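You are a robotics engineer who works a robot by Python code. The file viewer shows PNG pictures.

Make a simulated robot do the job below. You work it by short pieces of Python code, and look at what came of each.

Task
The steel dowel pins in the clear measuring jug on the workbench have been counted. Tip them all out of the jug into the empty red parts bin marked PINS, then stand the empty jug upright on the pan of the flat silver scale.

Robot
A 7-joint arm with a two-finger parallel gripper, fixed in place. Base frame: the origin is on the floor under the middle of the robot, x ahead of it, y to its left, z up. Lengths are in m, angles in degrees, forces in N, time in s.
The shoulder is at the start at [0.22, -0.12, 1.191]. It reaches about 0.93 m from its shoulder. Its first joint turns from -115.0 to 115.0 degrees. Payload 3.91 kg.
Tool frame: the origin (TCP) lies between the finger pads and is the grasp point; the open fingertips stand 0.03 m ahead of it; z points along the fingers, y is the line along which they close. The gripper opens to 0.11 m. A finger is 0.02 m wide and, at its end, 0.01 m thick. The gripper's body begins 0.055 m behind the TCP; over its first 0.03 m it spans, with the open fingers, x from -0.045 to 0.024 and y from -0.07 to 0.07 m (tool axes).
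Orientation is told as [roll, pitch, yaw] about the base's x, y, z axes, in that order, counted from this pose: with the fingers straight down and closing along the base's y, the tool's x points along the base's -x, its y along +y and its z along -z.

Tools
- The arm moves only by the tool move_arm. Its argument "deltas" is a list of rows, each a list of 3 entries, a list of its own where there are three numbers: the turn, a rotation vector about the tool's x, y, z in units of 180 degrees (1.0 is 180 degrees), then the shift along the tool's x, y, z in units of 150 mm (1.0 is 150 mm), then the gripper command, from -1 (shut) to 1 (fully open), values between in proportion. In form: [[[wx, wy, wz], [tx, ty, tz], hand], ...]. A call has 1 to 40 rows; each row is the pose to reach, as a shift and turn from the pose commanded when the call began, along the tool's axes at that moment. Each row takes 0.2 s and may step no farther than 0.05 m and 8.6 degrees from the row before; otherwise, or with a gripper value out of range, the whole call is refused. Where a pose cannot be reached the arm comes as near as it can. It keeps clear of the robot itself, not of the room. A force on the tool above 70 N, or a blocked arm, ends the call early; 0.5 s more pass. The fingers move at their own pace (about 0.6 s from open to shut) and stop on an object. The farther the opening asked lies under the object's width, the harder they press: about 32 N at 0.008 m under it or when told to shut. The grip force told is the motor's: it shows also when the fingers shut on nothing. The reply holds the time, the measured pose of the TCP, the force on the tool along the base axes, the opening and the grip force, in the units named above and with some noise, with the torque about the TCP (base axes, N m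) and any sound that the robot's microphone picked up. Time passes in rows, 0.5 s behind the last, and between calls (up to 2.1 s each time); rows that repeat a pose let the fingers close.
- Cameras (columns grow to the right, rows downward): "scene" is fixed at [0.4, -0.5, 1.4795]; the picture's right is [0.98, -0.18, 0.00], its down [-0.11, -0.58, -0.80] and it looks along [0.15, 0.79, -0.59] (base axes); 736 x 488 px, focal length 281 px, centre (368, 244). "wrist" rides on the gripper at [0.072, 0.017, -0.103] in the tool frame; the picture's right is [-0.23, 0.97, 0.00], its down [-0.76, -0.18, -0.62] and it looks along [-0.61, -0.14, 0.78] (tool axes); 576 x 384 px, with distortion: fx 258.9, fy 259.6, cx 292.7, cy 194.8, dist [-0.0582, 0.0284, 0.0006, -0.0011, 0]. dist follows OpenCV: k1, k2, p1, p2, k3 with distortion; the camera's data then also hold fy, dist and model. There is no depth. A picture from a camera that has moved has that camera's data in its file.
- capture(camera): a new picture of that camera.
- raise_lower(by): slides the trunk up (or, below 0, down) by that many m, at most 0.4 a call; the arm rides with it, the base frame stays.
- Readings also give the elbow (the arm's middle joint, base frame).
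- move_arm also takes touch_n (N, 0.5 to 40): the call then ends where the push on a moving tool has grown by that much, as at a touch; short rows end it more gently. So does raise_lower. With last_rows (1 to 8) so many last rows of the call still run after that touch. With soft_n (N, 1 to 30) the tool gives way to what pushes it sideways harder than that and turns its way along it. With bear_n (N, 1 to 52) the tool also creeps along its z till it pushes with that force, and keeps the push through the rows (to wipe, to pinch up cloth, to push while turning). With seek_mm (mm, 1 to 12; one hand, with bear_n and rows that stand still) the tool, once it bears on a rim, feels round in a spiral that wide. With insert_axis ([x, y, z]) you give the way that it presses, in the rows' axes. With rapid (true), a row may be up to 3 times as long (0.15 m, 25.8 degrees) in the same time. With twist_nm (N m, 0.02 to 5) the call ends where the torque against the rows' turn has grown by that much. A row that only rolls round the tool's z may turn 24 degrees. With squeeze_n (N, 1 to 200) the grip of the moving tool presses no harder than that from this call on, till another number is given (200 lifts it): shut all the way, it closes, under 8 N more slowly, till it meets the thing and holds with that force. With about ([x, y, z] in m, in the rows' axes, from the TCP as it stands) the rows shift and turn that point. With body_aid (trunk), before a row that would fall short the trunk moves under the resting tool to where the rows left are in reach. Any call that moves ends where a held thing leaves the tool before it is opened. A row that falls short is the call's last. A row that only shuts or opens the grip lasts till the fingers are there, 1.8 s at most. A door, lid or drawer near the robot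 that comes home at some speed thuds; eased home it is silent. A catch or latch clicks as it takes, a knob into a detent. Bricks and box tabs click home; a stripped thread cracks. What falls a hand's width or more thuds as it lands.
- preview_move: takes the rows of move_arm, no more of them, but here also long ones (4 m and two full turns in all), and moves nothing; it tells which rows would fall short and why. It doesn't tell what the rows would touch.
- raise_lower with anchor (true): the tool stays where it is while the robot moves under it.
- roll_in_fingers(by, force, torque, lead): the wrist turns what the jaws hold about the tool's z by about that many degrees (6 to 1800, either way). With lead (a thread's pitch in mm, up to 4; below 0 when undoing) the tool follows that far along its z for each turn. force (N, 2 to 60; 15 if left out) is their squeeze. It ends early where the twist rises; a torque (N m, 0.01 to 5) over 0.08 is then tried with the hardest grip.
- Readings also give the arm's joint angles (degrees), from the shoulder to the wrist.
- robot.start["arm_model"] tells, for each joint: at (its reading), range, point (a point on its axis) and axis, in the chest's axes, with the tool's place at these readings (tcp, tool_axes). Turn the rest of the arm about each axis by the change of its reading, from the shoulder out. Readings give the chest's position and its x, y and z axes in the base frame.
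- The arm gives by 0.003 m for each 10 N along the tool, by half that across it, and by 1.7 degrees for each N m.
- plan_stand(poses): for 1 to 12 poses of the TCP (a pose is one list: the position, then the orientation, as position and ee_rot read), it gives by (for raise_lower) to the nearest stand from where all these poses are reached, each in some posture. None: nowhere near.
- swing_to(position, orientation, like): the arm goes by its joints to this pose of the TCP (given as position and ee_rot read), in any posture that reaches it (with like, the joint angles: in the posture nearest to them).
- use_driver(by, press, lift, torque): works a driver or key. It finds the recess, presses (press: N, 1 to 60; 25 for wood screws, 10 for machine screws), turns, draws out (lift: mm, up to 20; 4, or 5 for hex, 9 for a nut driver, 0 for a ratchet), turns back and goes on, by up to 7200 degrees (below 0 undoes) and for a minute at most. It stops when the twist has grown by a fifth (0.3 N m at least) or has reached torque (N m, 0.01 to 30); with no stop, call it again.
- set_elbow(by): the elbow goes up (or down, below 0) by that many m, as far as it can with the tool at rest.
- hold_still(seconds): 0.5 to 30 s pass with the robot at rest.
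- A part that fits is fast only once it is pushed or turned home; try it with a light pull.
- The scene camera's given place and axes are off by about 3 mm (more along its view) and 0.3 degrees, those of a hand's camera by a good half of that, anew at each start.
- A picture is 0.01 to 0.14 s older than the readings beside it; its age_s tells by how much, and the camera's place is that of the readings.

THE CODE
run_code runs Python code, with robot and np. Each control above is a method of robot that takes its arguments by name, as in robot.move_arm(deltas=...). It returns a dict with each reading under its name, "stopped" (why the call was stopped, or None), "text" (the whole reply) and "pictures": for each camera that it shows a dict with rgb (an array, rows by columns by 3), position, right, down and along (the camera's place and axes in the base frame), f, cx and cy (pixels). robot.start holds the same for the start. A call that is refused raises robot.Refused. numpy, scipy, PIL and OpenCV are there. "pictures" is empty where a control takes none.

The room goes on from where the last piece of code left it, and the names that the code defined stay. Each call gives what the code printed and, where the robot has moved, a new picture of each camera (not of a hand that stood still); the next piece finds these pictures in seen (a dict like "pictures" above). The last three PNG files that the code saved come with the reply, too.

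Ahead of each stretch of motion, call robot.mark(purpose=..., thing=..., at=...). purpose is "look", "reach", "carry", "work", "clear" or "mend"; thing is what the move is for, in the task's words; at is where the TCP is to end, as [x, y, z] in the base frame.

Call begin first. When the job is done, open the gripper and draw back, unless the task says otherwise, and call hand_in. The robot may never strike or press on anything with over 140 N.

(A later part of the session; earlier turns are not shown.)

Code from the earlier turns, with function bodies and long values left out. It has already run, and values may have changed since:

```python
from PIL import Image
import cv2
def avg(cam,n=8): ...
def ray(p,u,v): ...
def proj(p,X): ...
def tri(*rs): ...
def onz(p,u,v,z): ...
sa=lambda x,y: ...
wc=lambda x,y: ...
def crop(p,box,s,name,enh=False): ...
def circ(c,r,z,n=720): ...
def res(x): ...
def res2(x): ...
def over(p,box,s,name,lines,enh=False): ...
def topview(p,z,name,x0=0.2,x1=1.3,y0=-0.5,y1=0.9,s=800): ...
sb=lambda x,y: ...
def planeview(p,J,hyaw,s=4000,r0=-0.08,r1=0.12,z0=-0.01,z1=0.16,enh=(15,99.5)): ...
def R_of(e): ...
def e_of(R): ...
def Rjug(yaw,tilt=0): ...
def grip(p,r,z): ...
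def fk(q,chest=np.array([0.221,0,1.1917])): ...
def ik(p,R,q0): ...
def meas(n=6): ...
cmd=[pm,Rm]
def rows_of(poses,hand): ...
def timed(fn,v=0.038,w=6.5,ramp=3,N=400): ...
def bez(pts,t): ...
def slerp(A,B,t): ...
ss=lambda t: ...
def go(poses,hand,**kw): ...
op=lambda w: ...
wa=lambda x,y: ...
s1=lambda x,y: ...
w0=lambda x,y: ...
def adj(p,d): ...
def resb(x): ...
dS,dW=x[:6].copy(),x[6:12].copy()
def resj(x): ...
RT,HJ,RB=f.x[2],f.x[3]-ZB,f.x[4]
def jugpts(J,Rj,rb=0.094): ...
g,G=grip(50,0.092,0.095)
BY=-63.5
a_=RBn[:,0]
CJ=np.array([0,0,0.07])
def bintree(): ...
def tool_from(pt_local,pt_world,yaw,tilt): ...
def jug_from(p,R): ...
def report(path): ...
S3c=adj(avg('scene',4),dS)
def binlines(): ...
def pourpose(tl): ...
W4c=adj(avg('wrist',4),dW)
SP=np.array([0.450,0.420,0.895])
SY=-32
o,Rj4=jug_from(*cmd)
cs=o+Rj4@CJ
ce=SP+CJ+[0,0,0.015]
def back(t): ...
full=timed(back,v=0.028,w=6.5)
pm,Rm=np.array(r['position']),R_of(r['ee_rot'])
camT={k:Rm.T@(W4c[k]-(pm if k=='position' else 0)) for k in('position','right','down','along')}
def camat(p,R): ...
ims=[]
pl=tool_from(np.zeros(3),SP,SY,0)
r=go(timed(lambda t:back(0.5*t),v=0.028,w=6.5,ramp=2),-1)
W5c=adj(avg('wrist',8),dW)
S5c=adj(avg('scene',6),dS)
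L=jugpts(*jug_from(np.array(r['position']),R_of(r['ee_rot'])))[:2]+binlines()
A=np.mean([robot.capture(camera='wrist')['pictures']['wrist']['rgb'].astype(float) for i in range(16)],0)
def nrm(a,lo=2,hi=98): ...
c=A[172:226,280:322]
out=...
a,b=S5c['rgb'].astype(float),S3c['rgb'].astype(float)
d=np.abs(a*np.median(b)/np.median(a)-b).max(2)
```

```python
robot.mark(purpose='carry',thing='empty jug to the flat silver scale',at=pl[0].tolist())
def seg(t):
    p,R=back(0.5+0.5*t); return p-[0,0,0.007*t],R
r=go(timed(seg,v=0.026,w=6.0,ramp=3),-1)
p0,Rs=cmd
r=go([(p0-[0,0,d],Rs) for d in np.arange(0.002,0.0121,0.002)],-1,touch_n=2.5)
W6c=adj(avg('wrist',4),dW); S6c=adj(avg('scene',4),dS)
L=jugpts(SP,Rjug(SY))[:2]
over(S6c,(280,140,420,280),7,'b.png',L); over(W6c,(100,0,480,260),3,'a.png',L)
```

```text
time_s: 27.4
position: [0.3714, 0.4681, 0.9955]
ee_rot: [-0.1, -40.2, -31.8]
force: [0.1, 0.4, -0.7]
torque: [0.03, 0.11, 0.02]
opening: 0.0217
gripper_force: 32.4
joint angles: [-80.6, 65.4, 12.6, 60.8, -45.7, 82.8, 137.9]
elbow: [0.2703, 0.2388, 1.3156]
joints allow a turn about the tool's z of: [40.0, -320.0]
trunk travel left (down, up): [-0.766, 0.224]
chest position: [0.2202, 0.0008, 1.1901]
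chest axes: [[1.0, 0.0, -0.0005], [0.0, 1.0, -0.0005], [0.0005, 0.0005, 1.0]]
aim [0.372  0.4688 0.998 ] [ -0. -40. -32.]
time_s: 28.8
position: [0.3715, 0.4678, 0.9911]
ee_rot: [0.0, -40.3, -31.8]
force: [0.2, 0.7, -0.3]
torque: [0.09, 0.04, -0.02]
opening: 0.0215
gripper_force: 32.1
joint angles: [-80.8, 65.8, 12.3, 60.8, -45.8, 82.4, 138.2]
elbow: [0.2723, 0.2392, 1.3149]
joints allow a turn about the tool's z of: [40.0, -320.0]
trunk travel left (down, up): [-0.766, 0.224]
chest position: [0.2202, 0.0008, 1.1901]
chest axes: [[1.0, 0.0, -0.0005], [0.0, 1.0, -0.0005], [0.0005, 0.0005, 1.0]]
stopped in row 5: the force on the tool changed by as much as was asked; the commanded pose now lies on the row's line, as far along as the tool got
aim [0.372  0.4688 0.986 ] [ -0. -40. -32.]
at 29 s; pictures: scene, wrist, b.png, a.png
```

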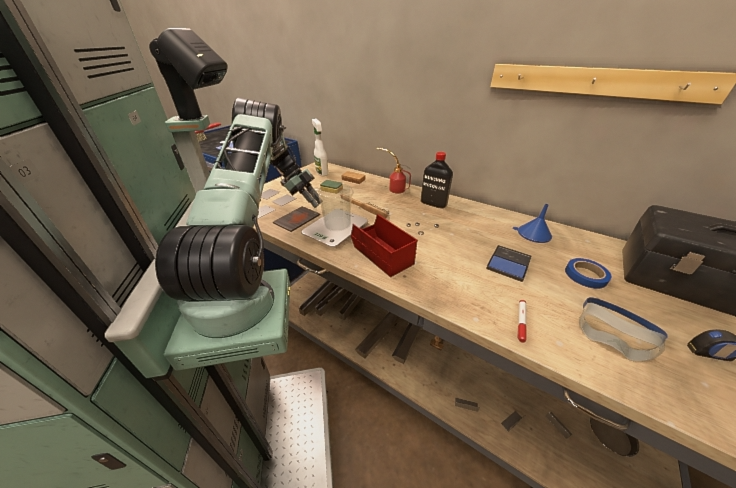

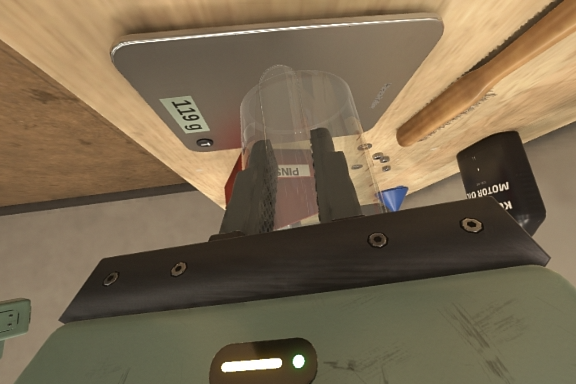

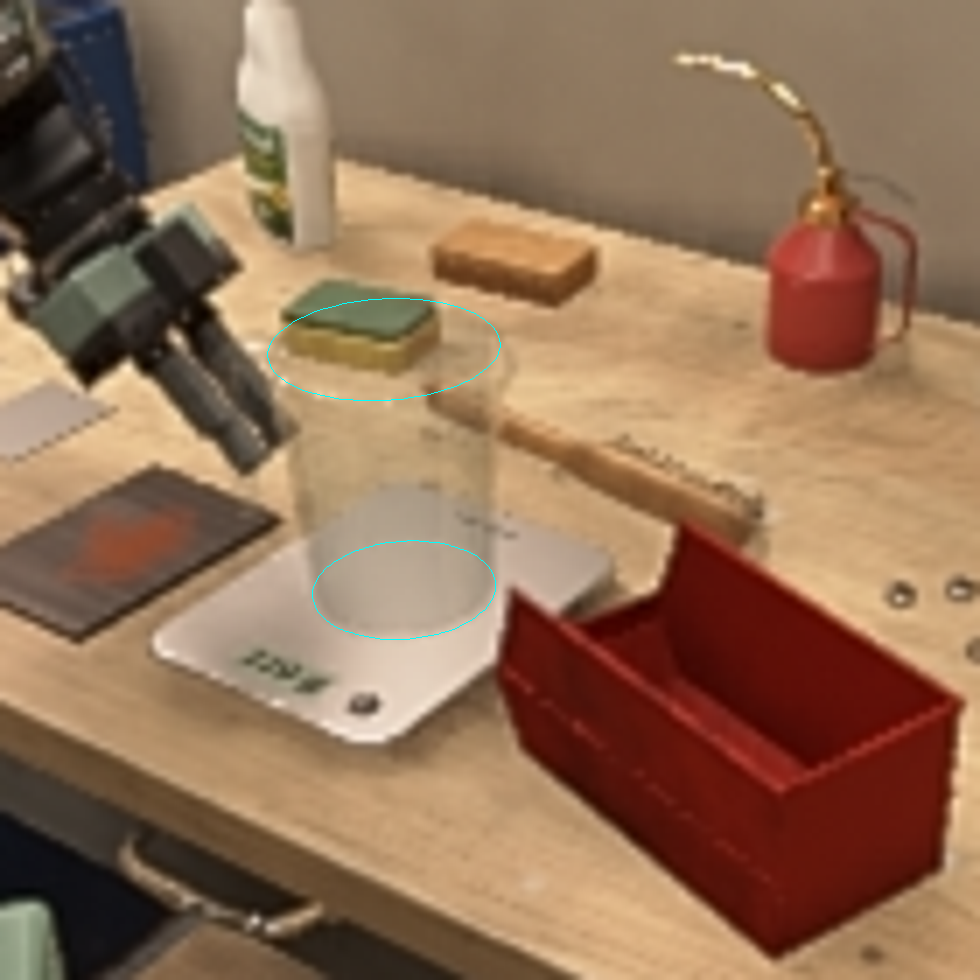

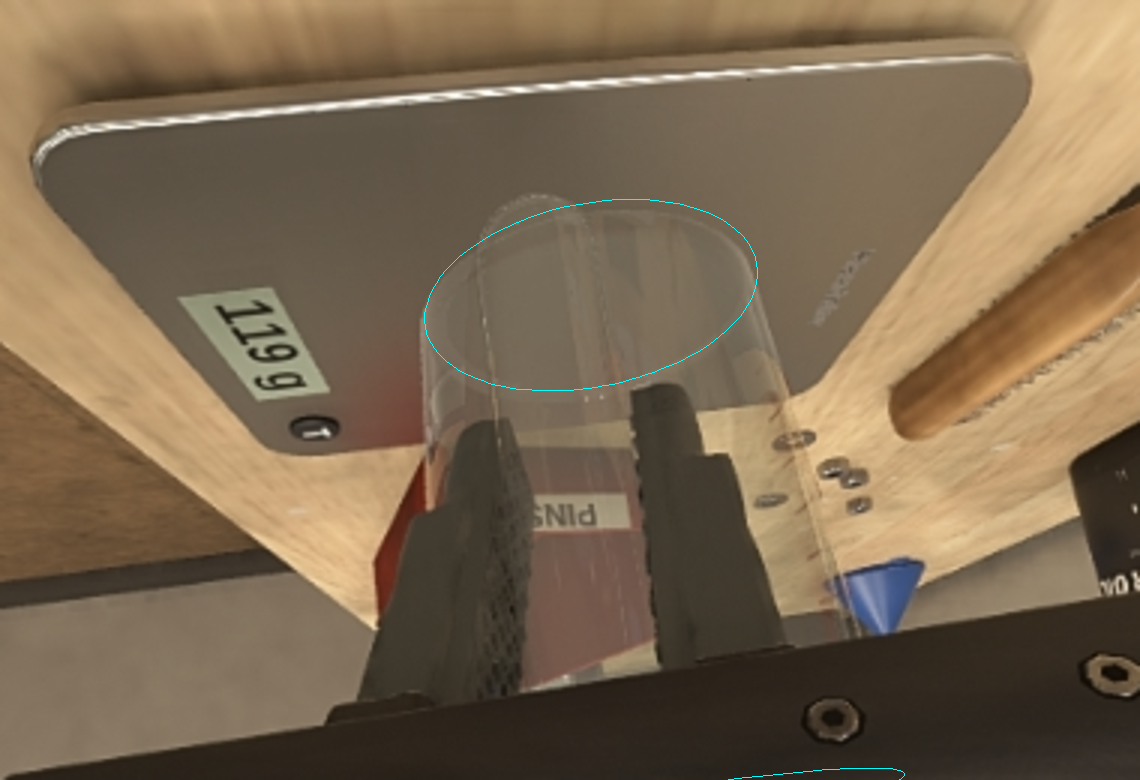

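```python
p0,Rs=cmd
pe=np.array([0.425,0.445,1.20]); Re=Rjug(-48,27)@G
ret=timed(lambda t:(bez([p0,p0-Rs[:,2]*0.07,p0+[0,0,0.16],pe],t),slerp(Rs,Re,ss((t-.2)/.8))),v=0.03,w=5,ramp=2)
path=[(p0,Rs)]+ret; hand=[op(0.06)]+list(np.interp(np.arange(len(ret)),[0,4],[op(0.07),1]))
pv=robot.preview_move(deltas=rows_of(path,hand))['text']; print(pv)
if 'every row is in reach' in pv:
    robot.mark(purpose='clear',thing='empty jug',at=pe.tolist())
    r=go(path,hand)
    W7c=adj(avg('wrist',8),dW); S7c=adj(avg('scene',6),dS)
    crop(W7c,(220,80,370,220),7,'a.png',(0,97)); crop(S7c,(280,140,420,280),7,'b.png'); crop(W7c,(0,0,576,384),2,'c.png')
```

```text
every row is in reach
time_s: 32.1
position: [0.427, 0.446, 1.1992]
ee_rot: [0.0, -12.9, -48.3]
force: [0.1, 0.1, 0.2]
torque: [-0.01, 0.01, 0.01]
opening: 0.1096
gripper_force: 0.1
joint angles: [-62.9, 44.1, 21.8, 61.5, -25.2, 85.6, 132.1]
elbow: [0.3418, 0.144, 1.4403]
joints allow a turn about the tool's z of: [50.0, -320.0]
trunk travel left (down, up): [-0.766, 0.224]
chest position: [0.2204, 0.0006, 1.1902]
chest axes: [[1.0, 0.0, -0.0007], [0.0, 1.0, -0.0003], [0.0007, 0.0003, 1.0]]
aim [0.425 0.445 1.2  ] [  0. -13. -48.]
at 32 s; pictures: scene, wrist, a.png, b.png, c.png
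```

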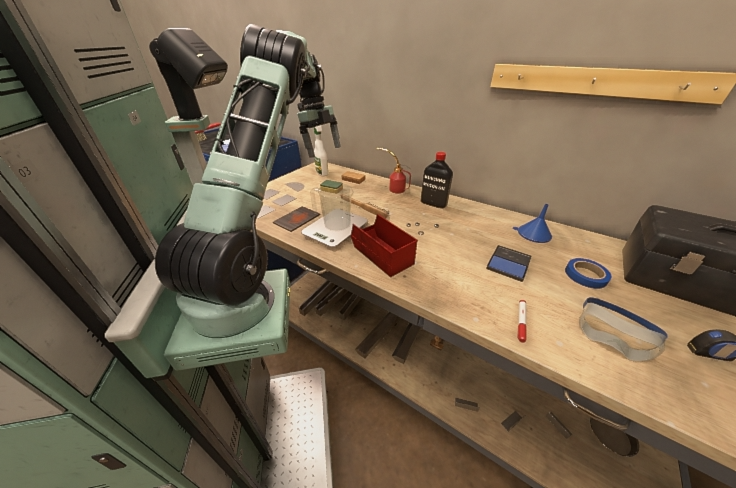

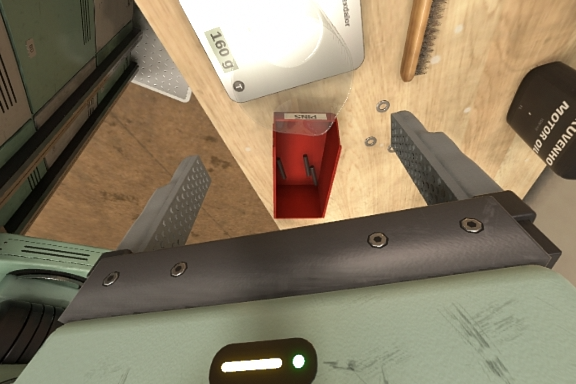

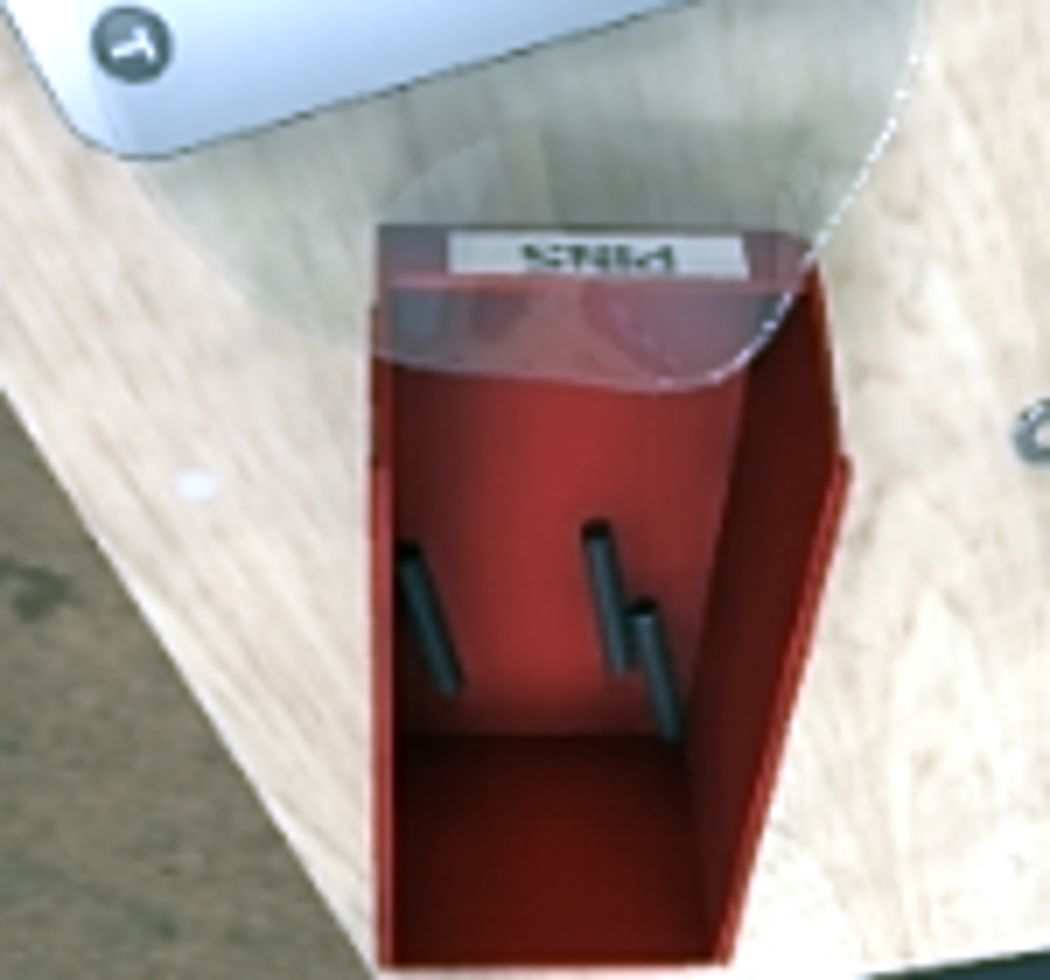

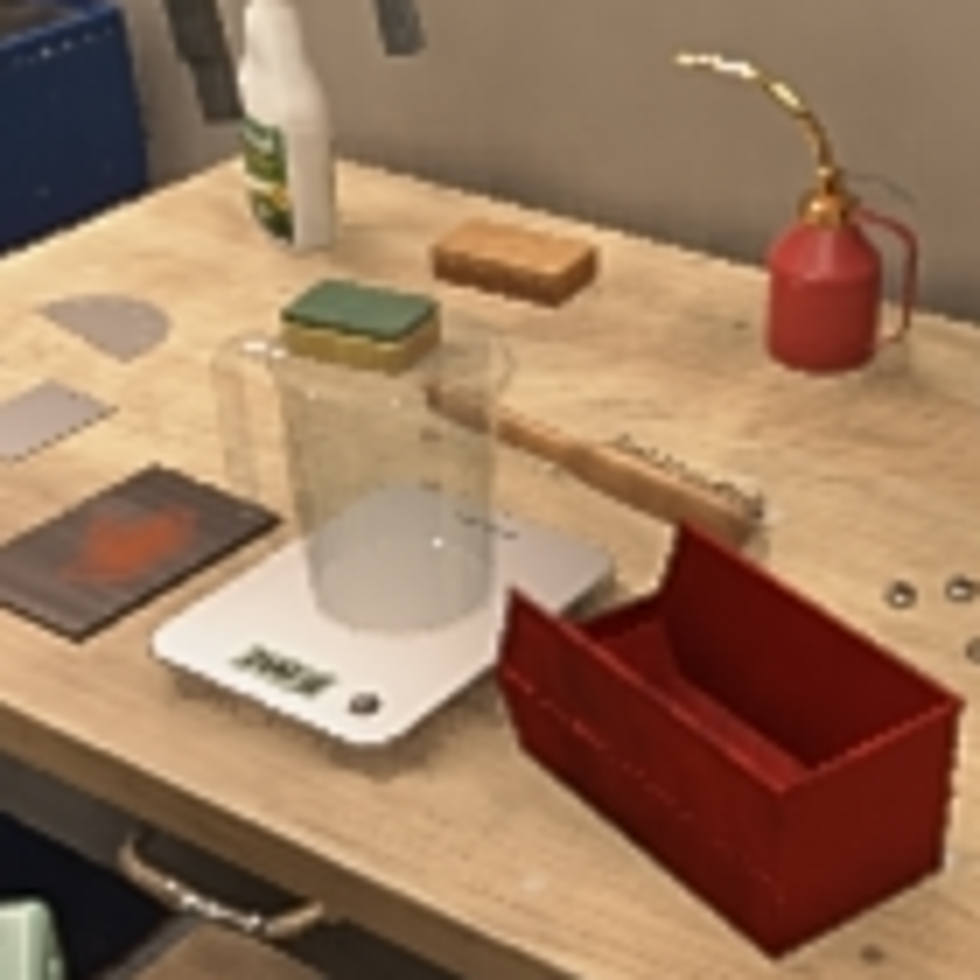

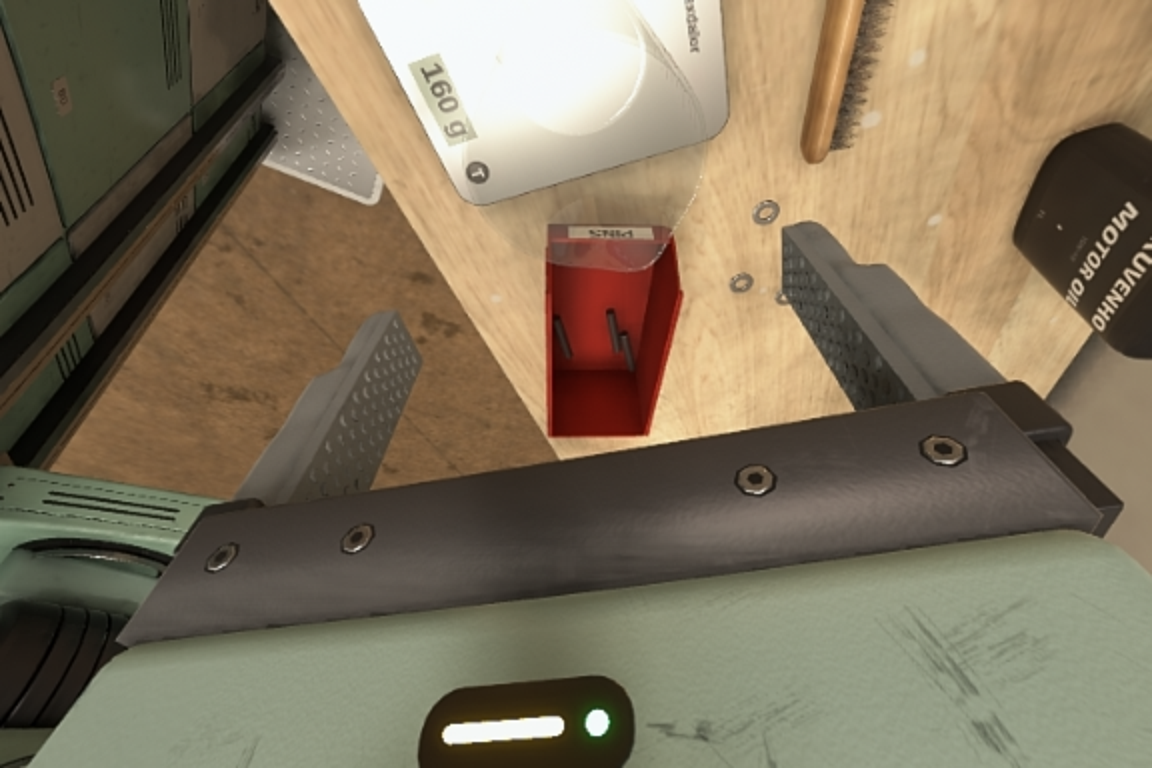

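Request:
hand_in()

```text
Handed in.
```

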